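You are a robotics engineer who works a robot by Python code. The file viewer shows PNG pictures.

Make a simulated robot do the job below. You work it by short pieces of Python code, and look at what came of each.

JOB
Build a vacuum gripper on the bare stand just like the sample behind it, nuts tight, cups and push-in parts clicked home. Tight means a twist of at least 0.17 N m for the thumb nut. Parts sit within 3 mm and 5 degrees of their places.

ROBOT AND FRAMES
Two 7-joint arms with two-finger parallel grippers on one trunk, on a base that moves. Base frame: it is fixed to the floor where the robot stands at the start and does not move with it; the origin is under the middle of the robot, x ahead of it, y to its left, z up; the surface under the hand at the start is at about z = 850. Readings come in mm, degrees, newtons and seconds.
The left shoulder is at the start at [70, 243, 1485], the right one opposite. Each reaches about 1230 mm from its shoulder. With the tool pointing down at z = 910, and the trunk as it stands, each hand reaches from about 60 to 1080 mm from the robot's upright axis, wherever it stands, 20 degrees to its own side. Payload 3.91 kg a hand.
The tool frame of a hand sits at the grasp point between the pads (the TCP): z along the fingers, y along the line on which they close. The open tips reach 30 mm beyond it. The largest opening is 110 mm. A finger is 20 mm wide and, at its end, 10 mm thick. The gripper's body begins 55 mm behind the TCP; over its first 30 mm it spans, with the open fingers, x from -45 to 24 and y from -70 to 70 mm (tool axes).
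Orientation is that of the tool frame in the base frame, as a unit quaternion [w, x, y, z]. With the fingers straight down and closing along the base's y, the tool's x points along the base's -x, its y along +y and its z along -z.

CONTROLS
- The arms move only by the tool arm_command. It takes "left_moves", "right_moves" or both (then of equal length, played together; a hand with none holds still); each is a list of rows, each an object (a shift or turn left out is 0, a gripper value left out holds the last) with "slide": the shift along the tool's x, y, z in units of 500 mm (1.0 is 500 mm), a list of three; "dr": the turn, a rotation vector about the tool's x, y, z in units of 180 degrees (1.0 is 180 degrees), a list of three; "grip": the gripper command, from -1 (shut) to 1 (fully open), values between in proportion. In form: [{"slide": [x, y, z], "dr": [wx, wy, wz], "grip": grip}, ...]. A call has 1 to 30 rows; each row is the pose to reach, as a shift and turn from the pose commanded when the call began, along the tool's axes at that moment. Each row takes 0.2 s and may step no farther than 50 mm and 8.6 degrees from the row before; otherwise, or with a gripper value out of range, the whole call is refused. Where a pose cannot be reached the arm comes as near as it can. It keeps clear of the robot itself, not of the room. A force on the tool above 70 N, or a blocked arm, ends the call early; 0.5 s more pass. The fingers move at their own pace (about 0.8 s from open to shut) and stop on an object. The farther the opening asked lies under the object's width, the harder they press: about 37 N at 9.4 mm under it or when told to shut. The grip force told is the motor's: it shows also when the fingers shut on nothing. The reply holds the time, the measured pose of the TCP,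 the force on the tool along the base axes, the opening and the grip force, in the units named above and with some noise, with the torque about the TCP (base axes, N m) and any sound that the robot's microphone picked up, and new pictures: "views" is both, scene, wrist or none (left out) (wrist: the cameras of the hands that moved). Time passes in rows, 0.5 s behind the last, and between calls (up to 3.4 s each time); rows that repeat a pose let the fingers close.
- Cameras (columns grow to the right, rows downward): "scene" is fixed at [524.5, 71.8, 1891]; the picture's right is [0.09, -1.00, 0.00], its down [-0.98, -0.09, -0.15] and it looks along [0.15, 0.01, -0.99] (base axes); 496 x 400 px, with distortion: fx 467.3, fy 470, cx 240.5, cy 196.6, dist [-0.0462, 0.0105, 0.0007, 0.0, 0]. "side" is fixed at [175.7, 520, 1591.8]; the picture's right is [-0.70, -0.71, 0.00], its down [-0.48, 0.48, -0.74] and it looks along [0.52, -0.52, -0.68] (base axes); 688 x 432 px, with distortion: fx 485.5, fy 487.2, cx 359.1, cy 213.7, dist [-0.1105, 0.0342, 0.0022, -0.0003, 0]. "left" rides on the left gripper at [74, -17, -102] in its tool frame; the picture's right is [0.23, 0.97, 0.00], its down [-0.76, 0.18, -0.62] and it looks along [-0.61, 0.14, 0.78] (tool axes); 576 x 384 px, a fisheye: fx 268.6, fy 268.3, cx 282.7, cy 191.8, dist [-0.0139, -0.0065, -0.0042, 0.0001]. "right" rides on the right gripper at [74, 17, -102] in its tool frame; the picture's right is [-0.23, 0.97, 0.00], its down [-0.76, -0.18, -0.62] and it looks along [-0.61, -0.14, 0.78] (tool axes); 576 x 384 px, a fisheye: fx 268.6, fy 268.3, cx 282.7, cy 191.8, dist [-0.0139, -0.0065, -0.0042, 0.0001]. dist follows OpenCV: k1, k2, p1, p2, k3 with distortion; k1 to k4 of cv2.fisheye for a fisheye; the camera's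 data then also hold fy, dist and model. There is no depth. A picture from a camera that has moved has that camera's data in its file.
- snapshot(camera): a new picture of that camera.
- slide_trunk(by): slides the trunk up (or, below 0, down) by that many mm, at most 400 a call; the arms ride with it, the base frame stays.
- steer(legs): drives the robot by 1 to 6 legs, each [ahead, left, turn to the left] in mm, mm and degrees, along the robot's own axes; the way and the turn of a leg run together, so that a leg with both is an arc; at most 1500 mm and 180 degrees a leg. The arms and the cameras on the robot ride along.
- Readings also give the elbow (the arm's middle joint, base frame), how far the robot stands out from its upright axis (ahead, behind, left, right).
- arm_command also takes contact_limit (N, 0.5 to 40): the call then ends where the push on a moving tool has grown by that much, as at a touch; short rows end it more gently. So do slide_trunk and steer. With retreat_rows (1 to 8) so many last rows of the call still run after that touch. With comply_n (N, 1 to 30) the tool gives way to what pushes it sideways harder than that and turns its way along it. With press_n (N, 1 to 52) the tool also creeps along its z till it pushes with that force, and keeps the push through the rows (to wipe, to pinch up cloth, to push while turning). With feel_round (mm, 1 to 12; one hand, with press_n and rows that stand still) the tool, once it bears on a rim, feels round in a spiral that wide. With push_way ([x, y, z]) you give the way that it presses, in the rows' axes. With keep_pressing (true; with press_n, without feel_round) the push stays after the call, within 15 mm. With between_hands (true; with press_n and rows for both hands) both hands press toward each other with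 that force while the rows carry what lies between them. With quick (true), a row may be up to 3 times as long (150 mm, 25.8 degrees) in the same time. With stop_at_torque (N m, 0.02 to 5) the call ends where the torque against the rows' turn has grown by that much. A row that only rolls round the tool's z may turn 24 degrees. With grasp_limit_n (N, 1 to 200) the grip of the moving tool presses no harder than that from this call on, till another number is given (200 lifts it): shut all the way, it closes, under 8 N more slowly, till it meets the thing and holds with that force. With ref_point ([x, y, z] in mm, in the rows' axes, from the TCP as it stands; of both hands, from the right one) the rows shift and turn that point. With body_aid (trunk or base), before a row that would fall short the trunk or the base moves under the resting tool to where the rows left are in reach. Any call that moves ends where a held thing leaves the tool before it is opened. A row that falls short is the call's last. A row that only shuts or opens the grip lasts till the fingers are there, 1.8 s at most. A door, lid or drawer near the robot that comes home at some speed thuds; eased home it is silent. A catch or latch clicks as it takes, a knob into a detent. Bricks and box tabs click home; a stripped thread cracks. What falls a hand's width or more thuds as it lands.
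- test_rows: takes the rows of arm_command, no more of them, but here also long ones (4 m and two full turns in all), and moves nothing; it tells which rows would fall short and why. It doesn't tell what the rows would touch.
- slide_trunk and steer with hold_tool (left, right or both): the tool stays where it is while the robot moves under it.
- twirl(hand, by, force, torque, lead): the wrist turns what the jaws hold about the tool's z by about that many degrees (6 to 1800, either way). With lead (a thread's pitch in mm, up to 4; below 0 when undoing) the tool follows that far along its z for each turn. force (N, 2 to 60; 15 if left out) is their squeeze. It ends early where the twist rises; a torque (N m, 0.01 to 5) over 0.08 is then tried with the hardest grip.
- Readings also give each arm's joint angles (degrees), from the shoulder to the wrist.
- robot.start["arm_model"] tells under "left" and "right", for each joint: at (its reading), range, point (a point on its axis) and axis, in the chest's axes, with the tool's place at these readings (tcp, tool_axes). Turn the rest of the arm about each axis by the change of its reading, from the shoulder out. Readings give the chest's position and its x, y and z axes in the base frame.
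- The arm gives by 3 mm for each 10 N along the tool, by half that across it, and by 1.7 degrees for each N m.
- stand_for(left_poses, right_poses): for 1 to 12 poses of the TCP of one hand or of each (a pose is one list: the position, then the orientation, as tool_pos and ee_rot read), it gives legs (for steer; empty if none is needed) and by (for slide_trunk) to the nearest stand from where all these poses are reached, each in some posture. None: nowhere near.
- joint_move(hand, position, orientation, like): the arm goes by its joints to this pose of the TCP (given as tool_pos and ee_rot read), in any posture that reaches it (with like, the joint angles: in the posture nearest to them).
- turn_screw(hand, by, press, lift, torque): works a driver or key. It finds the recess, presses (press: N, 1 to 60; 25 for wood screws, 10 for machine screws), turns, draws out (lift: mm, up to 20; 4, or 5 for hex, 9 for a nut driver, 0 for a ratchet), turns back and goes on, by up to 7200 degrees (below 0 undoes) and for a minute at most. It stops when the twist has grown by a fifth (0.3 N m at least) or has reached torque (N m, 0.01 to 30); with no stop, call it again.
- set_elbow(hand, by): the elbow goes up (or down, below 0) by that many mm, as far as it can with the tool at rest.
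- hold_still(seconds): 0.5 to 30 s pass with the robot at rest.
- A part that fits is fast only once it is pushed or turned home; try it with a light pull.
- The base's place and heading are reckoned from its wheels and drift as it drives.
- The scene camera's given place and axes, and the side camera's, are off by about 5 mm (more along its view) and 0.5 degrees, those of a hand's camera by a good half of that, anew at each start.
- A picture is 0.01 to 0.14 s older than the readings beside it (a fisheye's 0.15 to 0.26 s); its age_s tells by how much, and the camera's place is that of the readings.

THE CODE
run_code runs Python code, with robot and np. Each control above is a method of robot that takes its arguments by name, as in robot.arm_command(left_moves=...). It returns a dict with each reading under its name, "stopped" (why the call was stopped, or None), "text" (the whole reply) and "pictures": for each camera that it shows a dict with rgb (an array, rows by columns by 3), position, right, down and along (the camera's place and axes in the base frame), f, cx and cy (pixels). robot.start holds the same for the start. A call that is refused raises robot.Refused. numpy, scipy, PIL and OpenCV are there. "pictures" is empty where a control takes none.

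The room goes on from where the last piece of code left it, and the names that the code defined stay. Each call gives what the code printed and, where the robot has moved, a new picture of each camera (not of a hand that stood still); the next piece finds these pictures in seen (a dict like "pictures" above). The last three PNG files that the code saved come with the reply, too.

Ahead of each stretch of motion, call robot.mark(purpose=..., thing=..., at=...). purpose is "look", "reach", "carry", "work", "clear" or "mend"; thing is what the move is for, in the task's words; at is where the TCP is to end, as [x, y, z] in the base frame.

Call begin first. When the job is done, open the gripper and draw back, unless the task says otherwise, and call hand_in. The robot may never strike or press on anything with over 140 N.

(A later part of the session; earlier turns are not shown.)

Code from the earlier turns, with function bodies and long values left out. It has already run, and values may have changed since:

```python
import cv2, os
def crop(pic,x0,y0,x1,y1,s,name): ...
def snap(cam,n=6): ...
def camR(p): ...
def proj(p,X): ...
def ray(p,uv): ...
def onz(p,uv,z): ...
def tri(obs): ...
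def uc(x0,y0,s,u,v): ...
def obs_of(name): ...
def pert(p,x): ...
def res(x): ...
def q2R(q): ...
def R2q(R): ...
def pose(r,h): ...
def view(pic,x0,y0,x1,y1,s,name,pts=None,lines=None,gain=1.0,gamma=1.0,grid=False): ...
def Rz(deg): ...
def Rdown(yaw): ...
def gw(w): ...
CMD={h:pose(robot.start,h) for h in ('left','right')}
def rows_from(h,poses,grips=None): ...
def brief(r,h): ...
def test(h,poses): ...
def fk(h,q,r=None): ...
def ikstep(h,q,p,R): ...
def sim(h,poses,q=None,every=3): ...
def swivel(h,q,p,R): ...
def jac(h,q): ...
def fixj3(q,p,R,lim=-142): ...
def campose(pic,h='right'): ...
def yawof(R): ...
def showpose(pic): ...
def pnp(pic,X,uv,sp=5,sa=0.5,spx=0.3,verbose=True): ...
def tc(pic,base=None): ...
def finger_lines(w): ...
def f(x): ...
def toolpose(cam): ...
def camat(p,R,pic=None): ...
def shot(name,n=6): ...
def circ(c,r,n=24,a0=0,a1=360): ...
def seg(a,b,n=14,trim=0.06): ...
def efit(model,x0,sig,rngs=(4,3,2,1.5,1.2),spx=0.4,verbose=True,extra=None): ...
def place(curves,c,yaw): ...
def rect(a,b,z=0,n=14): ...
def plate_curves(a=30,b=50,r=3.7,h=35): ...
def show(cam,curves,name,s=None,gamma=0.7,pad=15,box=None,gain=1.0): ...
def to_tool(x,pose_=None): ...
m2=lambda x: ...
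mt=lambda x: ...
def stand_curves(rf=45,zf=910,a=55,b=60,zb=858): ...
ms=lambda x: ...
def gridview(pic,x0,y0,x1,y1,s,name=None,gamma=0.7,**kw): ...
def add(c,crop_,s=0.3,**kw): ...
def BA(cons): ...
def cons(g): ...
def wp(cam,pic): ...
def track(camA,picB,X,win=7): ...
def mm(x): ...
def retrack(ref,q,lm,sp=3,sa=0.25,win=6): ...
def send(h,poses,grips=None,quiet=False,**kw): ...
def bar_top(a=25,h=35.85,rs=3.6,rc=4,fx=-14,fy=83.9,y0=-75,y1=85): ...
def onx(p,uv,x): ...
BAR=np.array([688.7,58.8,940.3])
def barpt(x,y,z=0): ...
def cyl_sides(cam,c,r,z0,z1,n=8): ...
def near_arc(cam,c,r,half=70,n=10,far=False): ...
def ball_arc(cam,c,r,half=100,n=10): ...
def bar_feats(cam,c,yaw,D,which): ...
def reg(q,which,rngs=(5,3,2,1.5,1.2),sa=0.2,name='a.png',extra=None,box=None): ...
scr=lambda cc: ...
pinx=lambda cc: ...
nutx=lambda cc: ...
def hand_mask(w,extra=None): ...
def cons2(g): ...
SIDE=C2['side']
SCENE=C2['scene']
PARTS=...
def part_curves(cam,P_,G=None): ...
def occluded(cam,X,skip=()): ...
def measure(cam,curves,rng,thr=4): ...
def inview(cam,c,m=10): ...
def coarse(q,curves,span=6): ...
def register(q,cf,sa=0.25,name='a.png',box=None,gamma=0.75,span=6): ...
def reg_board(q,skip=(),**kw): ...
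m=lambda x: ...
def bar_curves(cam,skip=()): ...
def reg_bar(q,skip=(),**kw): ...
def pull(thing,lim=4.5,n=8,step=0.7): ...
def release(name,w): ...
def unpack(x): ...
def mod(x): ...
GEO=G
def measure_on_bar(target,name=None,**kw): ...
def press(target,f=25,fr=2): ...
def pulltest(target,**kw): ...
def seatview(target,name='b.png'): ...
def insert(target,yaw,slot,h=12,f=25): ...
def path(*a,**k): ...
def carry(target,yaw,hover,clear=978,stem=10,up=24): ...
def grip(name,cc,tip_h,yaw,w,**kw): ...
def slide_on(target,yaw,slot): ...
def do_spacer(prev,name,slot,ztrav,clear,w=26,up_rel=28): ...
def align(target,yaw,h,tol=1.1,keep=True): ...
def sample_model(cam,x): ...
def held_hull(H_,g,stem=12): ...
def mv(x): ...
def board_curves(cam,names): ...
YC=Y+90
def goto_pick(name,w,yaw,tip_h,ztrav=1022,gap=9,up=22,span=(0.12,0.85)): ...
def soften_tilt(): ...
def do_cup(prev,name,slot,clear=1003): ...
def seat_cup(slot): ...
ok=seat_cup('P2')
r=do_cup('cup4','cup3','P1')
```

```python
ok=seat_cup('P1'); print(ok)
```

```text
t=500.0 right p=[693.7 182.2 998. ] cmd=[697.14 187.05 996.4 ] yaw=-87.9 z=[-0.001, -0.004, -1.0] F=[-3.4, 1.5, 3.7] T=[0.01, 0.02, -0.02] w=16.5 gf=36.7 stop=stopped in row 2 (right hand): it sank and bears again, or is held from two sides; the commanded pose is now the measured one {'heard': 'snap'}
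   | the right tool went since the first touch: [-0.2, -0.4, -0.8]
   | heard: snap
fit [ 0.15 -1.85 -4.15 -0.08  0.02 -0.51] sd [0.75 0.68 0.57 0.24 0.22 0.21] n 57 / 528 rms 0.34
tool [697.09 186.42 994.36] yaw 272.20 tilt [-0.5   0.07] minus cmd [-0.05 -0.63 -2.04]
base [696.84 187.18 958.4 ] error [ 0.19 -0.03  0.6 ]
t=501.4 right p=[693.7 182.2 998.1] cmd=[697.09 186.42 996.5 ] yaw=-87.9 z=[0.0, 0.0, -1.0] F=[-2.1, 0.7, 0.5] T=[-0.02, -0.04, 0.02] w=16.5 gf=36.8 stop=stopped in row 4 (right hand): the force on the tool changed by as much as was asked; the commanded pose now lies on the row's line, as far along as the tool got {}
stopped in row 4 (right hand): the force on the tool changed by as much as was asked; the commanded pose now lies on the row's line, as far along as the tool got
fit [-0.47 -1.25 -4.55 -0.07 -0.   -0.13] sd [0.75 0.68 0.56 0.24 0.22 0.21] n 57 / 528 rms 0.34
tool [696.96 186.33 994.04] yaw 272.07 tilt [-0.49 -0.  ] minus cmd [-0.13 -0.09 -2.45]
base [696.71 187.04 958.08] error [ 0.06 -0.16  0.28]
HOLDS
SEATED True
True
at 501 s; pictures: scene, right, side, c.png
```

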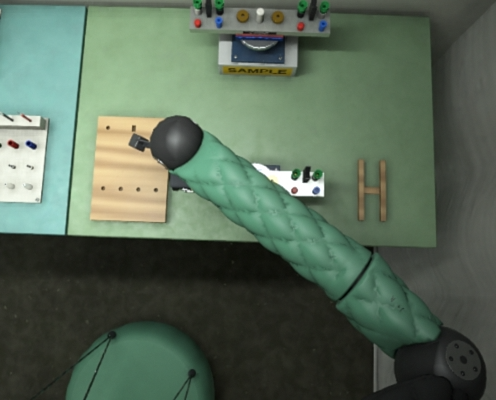

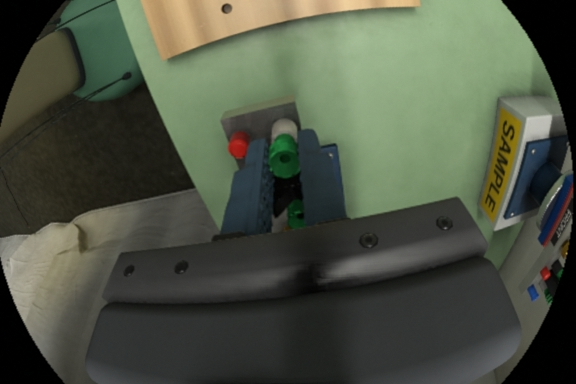

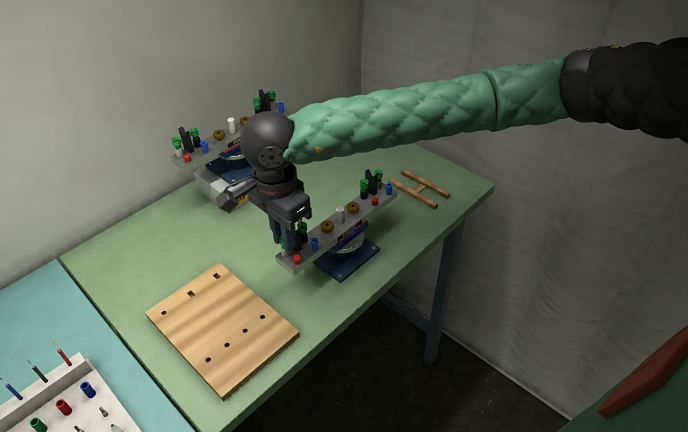

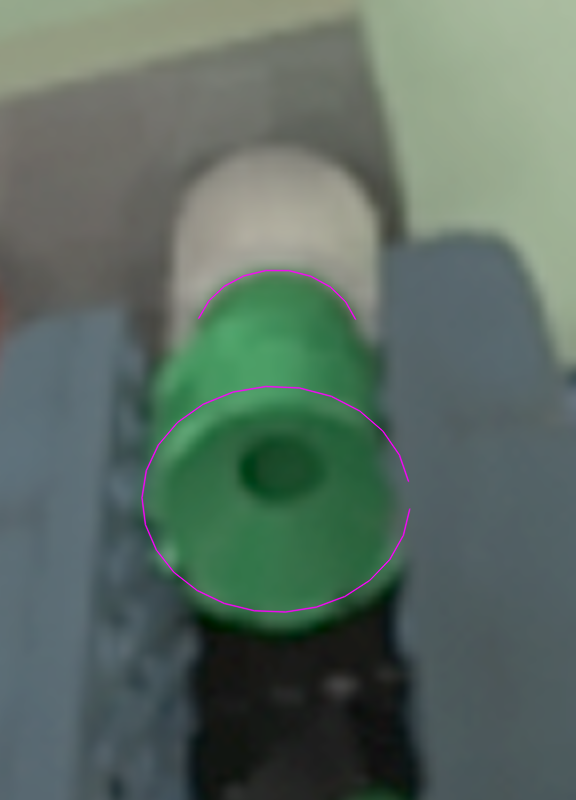

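```python
soften_tilt(); r=release('cup3',23)
print([k for k in r.keys()]); print(r['text'][:1500])
p,R=CMD['right']
e=np.array([530.,110.,1130.])
robot.mark(purpose='clear',thing='vacuum gripper',at=list(map(float,e)))
ps,u=path('right',[np.r_[p[:2],1095.],e],Rdown(YC),vmax=40,acc=12,rad=[45])
gr=[gw(23) if q[0][2]<1045 else 1.0 for q in ps]
for q,g in zip(ps,gr): print(np.round(q[0],1),round(g,2))
r=send('right',ps,grips=gr)
```

```text
['stopped', 'text', 'time', 'left_tool_pos', 'left_ee_rot', 'left_force', 'left_mean force', 'left_torque', 'left_grip_width', 'left_finger_force', 'left_joint angles', 'left_elbow', 'right_tool_pos', 'right_ee_rot', 'right_force', 'right_mean force', 'right_torque', 'right_grip_width', 'right_finger_force', 'right_joint angles', 'right_elbow', "right joints allow a turn about the tool's z of", 'trunk travel left (down, up)', 'robot x, y, heading', 'stands out', 'chest position', 'chest axes', 'pictures']
time: 502.3
left_tool_pos: [562.1, 821.3, 1216.2]
left_ee_rot: [-0.002, 0.003, 1.0, -0.001]
left_force: [-0.4, 1.5, -0.3]
left_mean force: [0.08, -0.12, 0.0]
left_torque: [0.0, 0.01, 0.02]
left_grip_width: 110.1
left_finger_force: 0.2
left_joint angles: [31.3, 74.7, -35.1, 128.5, 77.8, -95.6, 46.3]
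left_elbow: [185.8, 1156.1, 1368.3]
right_tool_pos: [693.9, 182.1, 998.0]
right_ee_rot: [0.001, 0.694, 0.72, -0.002]
right_force: [-0.1, 0.2, 0.0]
right_mean force: [-0.15, -0.05, 0.09]
right_torque: [-0.03, 0.01, 0.0]
right_grip_width: 23.1
right_finger_force: 0.1
right_joint angles: [51.4, 46.6, -73.4, 105.9, -118.4, 84.9, -35.8]
right_elbow: [381.1, -214.0, 1250.7]
right joints allow a turn about the tool's z of: [240.0, -140.0]
trunk travel left (down, up): [-937.0, 3.0]
robot x, y, heading: [-1.2, 402.8, -0.3]
stands out: [754.0, 270.0, 855.0, 701.0]
chest position: [10.7, 400.4, 1492.0]
chest axes: [[1.0, -0.0047, -0.0074], [0.0047, 1.0, -0.0015], [0.0075, 0.0014, 1.0]]
[ 697.   186.3 1004.9] -0.58
[ 697.   186.3 1026.5] -0.58
[ 696.5  186.1 1059. ] 1.0
[ 682.5  179.7 1090.7] 1.0
[ 652.6  166.  1104.3] 1.0
[ 620.3  151.3 1111.1] 1.0
[ 588.1  136.5 1117.8] 1.0
[ 559.   123.3 1123.9] 1.0
[ 539.7  114.4 1128. ] 1.0
[ 530.  110. 1130.] 1.0
[ 530.  110. 1130.] 1.0
t=504.9 right p=[ 528.5  103.7 1131. ] cmd=[ 530.  110. 1130.] yaw=-87.4 z=[0.006, -0.006, -1.0] F=[-0.5, -0.2, -0.3] T=[-0.01, -0.01, 0.02] w=109.8 gf=0.1 stop=None {}
at 505 s; pictures: scene, right, side
```

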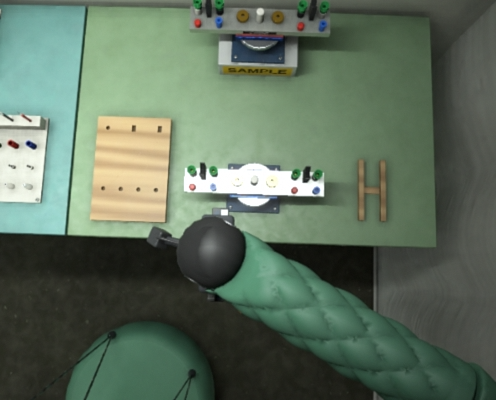

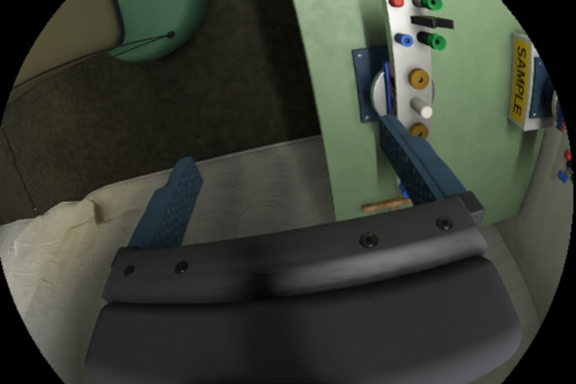

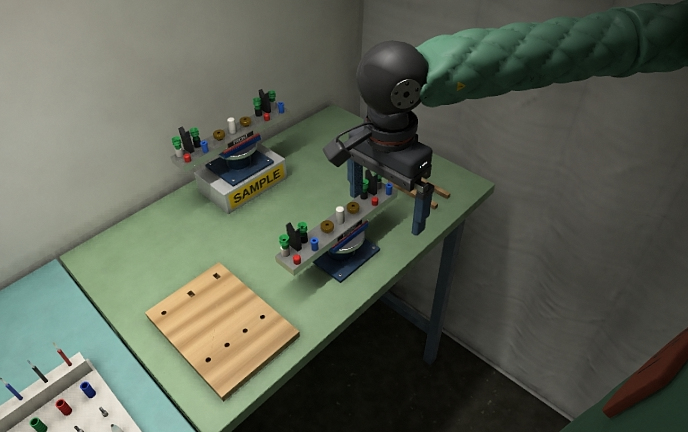

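```python
from PIL import Image
sd=snap('side',10); sc=snap('scene',10); rr=snap('right',8)
def crop(pic,x0,y0,x1,y1,s,gam=0.75):
    a=np.asarray(pic['rgb'],float)
    if a.max()>1.5: a=a/255
    a=np.clip(a[y0:y1,x0:x1],0,1)**gam
    return cv2.resize((a*255).astype(np.uint8),None,fx=s,fy=s,interpolation=cv2.INTER_CUBIC)
A=crop(sd,162,80,302,215,6); B=crop(sd,268,155,408,290,6)
Image.fromarray(np.hstack([A,B])).save('a.png')
A=crop(sc,178,0,338,80,8,1); B=crop(sc,175,148,335,220,8,1)
Image.fromarray(np.vstack([A,B])).save('b.png')
Image.fromarray(np.rot90(crop(rr,330,0,576,230,5)).copy()).save('c.png')
for k,v in PARTS.items(): print(k,{a:(np.round(b,1).tolist() if isinstance(b,np.ndarray) else b) for a,b in v.items()})
```

```text
peg {'t': 'peg', 'c': [688.7, 58.8, 940.3], 'on': 'bar', 'slot': 'HC'}
blkA {'t': 'sp', 'c': [698.8, 143.2, 940.3], 'on': 'bar', 'slot': 'P2'}
blkB {'t': 'sp', 'c': [706.8, -24.3, 940.3], 'on': 'bar', 'slot': 'P3'}
whtA {'t': 'sp', 'c': [708.9, -68.3, 940.3], 'on': 'bar', 'slot': 'P4'}
whtB {'t': 'sp', 'c': [696.6, 187.2, 940.3], 'on': 'bar', 'slot': 'P1'}
red1 {'t': 'red', 'c': [666.7, 185.8, 940.3], 'on': 'bar', 'slot': 'F1'}
red2 {'t': 'red', 'c': [676.8, -25.7, 940.3], 'on': 'bar', 'slot': 'F3'}
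blu1 {'t': 'blu', 'c': [668.8, 141.8, 940.3], 'on': 'bar', 'slot': 'F2'}
blu2 {'t': 'blu', 'c': [679.0, -69.7, 940.3], 'on': 'bar', 'slot': 'F4'}
cup1 {'t': 'cup', 'c': [706.8, -24.3, 957.8], 'on': 'bar', 'slot': 'C3'}
cup2 {'t': 'cup', 'c': [708.9, -68.3, 957.8], 'on': 'bar', 'slot': 'C4'}
cup3 {'t': 'cup', 'c': [696.6, 187.2, 957.8], 'on': 'bar', 'slot': 'C1'}
cup4 {'t': 'cup', 'c': [698.8, 143.2, 957.8], 'on': 'bar', 'slot': 'C2'}
v1 {'t': 'vb', 'c': [707.9, -46.3, 940.3], 'yaw': 2.75, 'on': 'bar', 'slot': 'SR'}
v2 {'t': 'vb', 'c': [697.7, 165.2, 940.3], 'yaw': 2.75, 'on': 'bar', 'slot': 'SL'}
nutL {'t': 'nut', 'c': [687.5, 94.8, 940.3], 'on': 'bar'}
nutR {'t': 'nut', 'c': [690.7, 22.9, 940.3], 'on': 'bar'}
at 505 s; pictures: a.png, b.png, c.png
```

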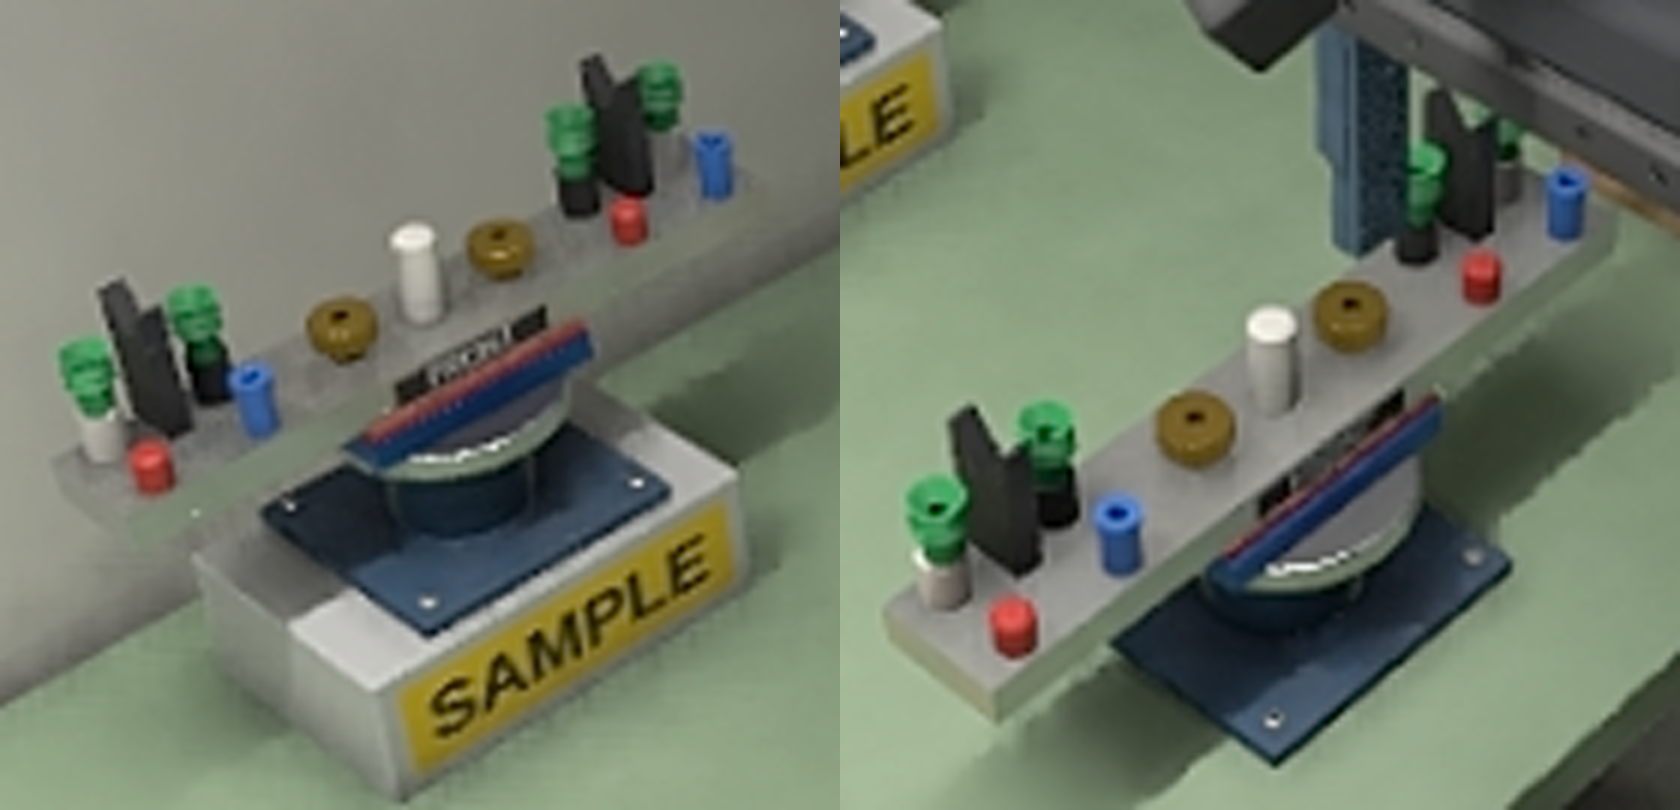

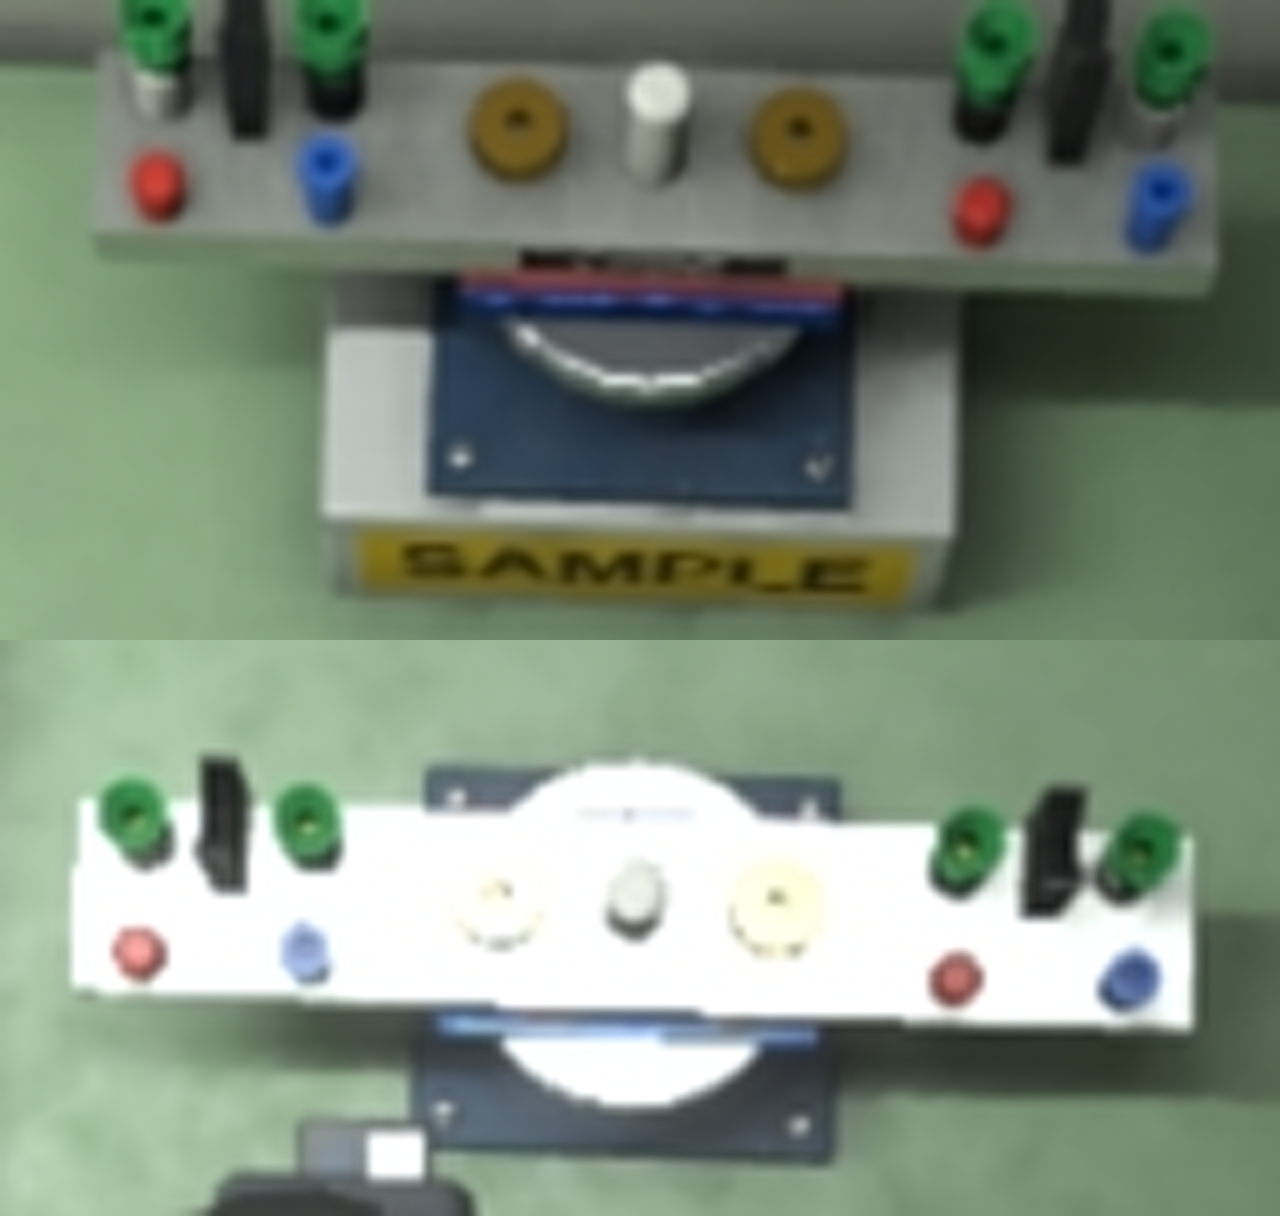

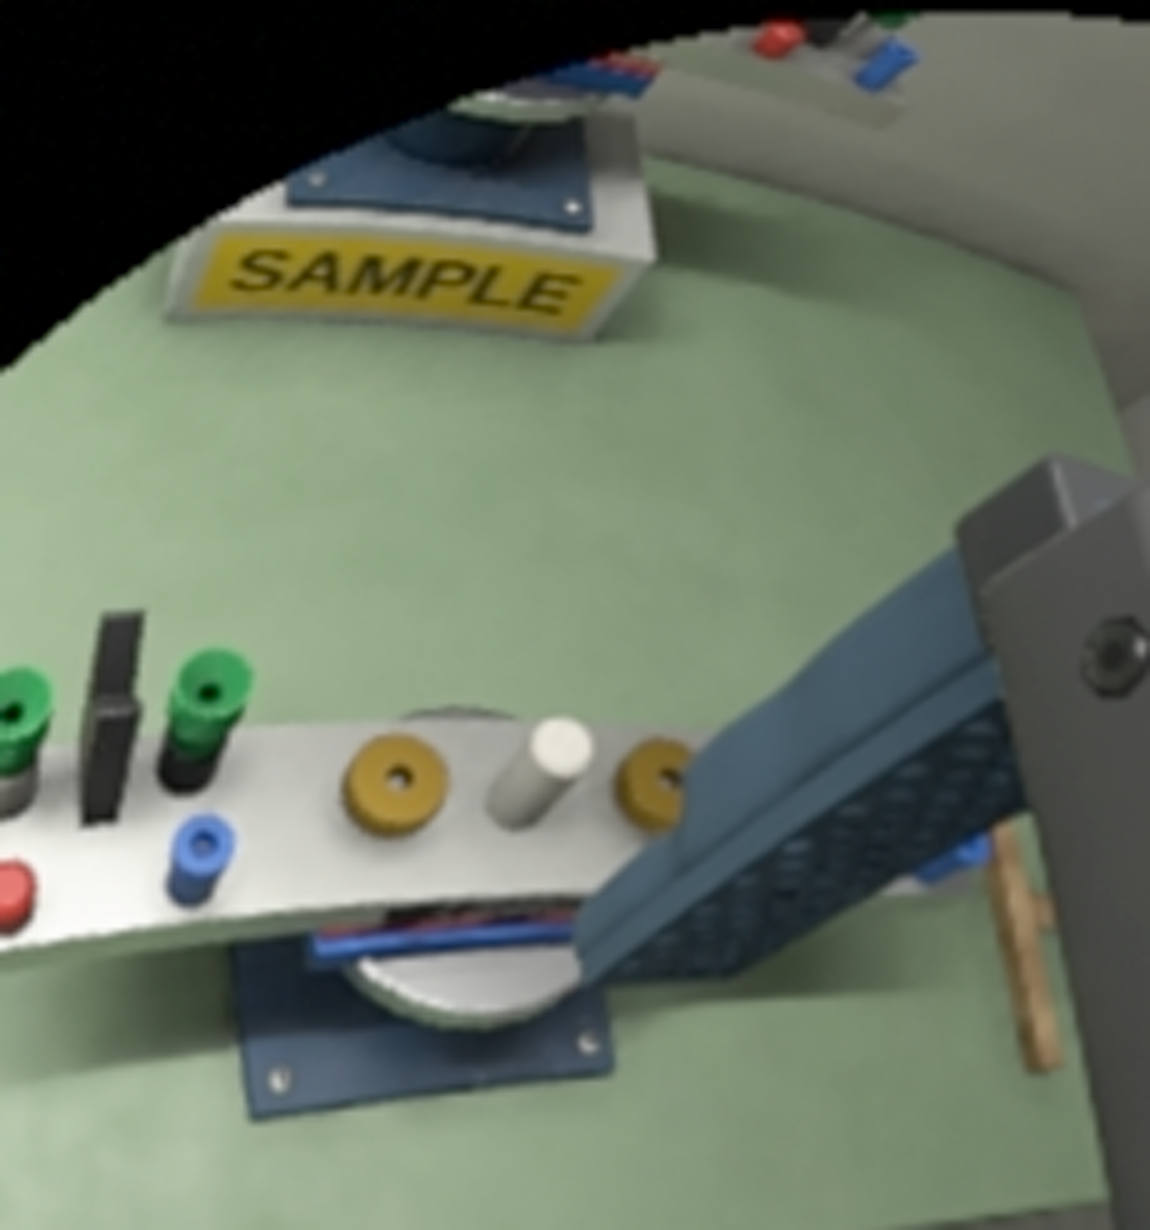

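```python
from scipy.optimize import least_squares
sdw=wp(SIDE,sd); scw=wp(SCENE,sc)
names=['peg','nutL','nutR','blu1','blu2','red1','red2']
tops=np.array([np.asarray(PARTS[n]['c'],float)+[0,0,GEO[PARTS[n]['t']]['H']] for n in names])
us=(np.array([(413,237),(340,317),(499,238),(252,375),(713,143),(151,453),(628,208)])+.5)/6-.5+[162,80]
uc=(np.array([(659,92),(518,119),(799,128),(326,160),(1162,190),(157,178),(982,203)])+.5)/8-.5+[178,0]
T_=lambda x,Q:(np.asarray(Q)-BAR)@Rz(x[3]).T+BAR+x[:3]
f=lambda x:np.r_[(proj(sdw,T_(x,tops))-us).ravel(),(proj(scw,T_(x,tops))-uc).ravel()]
s_=least_squares(f,[300,0,60,0]); print(s_.x.round(1),np.sqrt((s_.fun**2).mean()).round(2))
Lb=[];Ls=[]
for n,P_ in PARTS.items():
    Lb+=part_curves(sdw,P_)
    Q=dict(P_); Q['c']=T_(s_.x,P_['c'])
    if 'yaw' in Q: Q['yaw']+=s_.x[3]
    Ls+=part_curves(sdw,Q)
view(sdw,162,80,302,180,10,'a.png',lines=Ls,gamma=0.7)
view(sdw,268,160,408,280,10,'b.png',lines=Lb,gamma=0.7)
Lc=[]
for n,P_ in PARTS.items(): Lc+=part_curves(scw,P_)
_=view(scw,175,150,335,210,9,'c.png',lines=Lc)
```

```text
[327.5  15.6  58.9   0.1] 0.32
at 505 s; pictures: a.png, b.png, c.png
```

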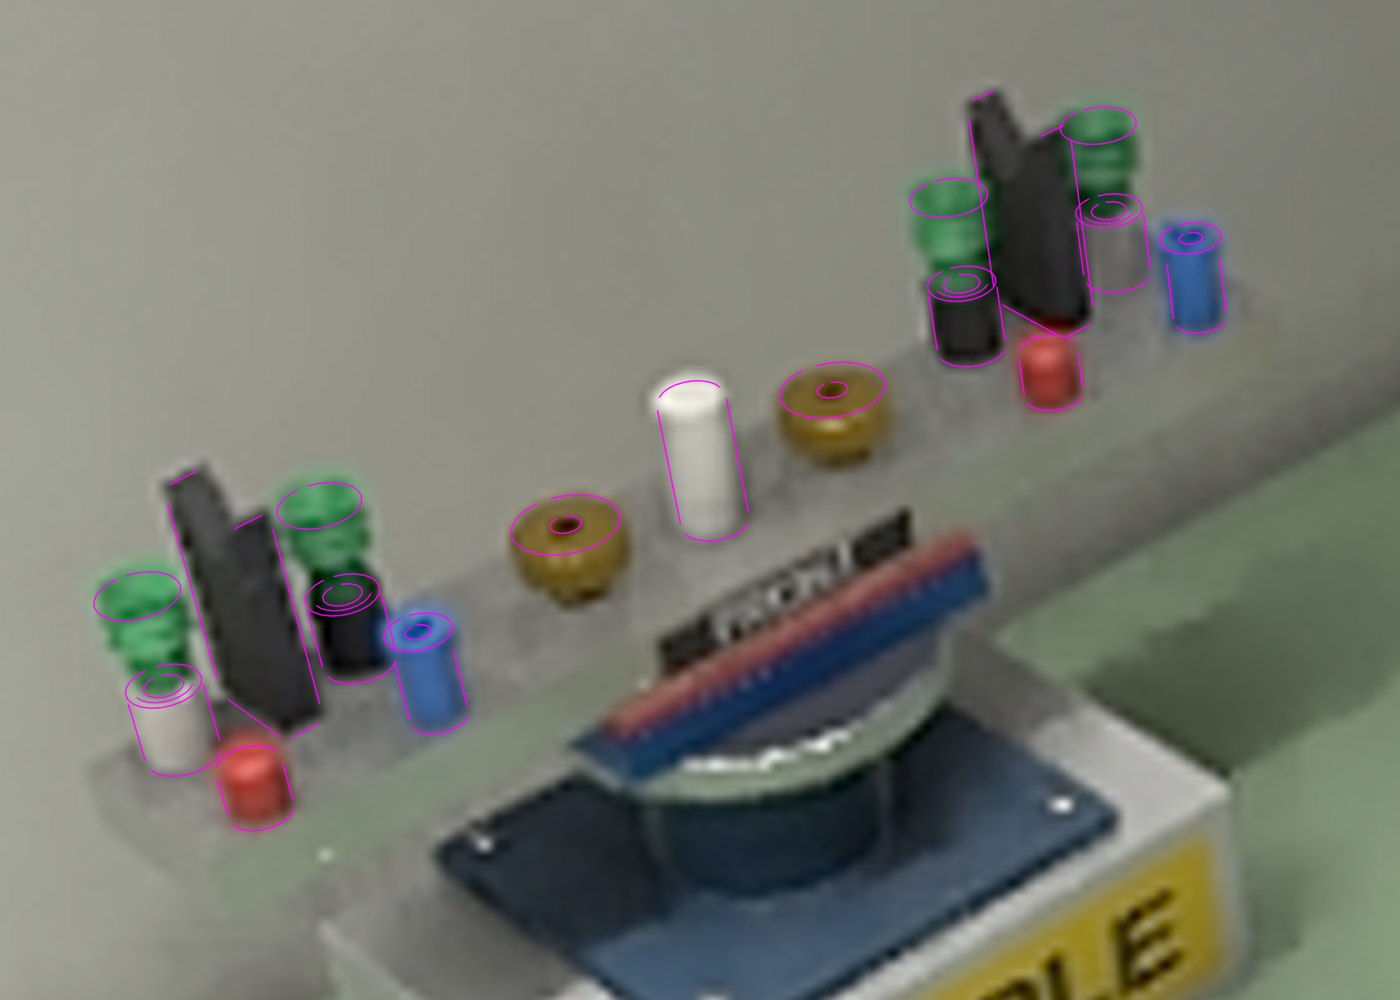

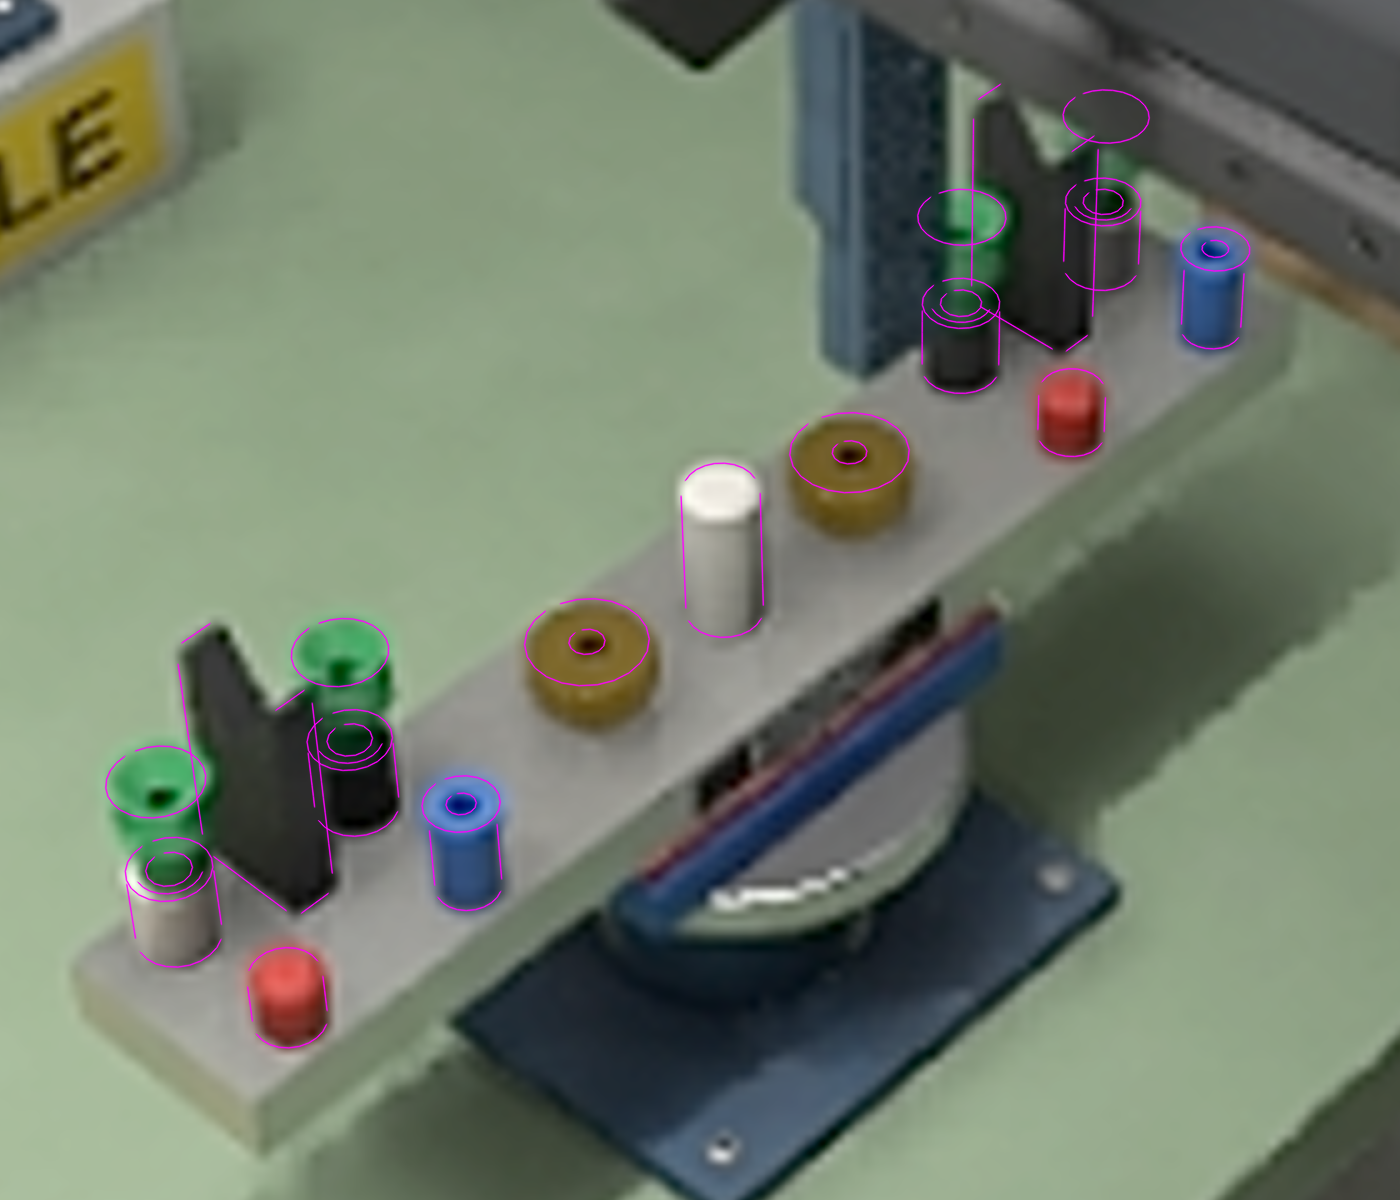

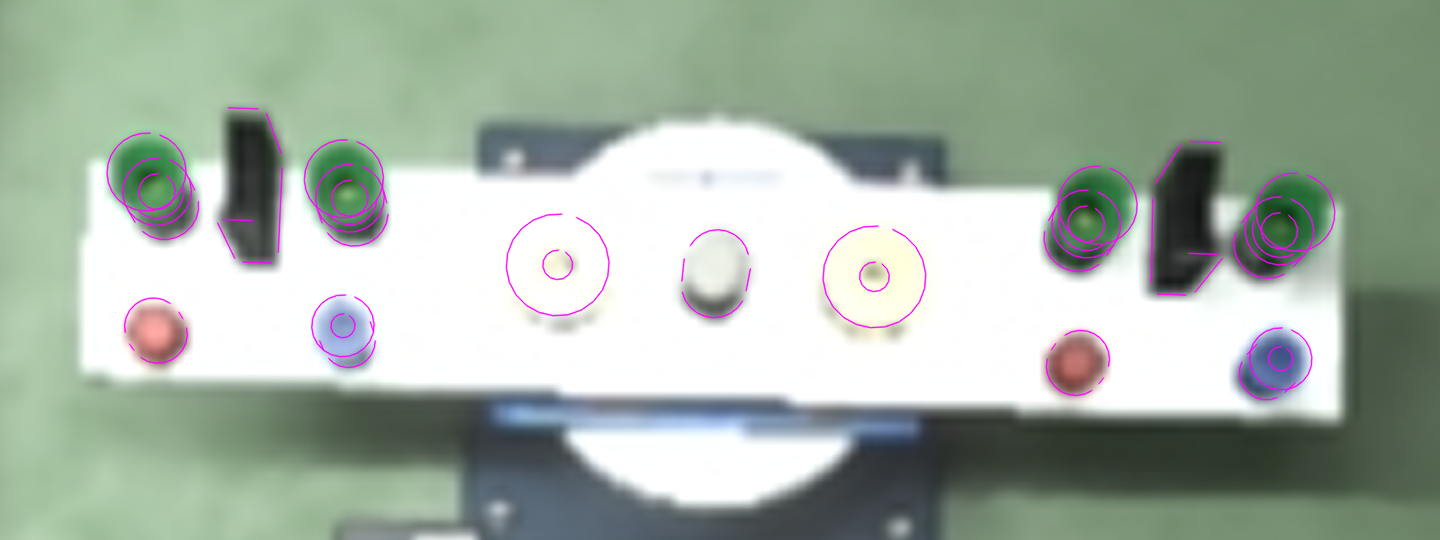

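Request:
hand_in()

```text
Handed in.
```

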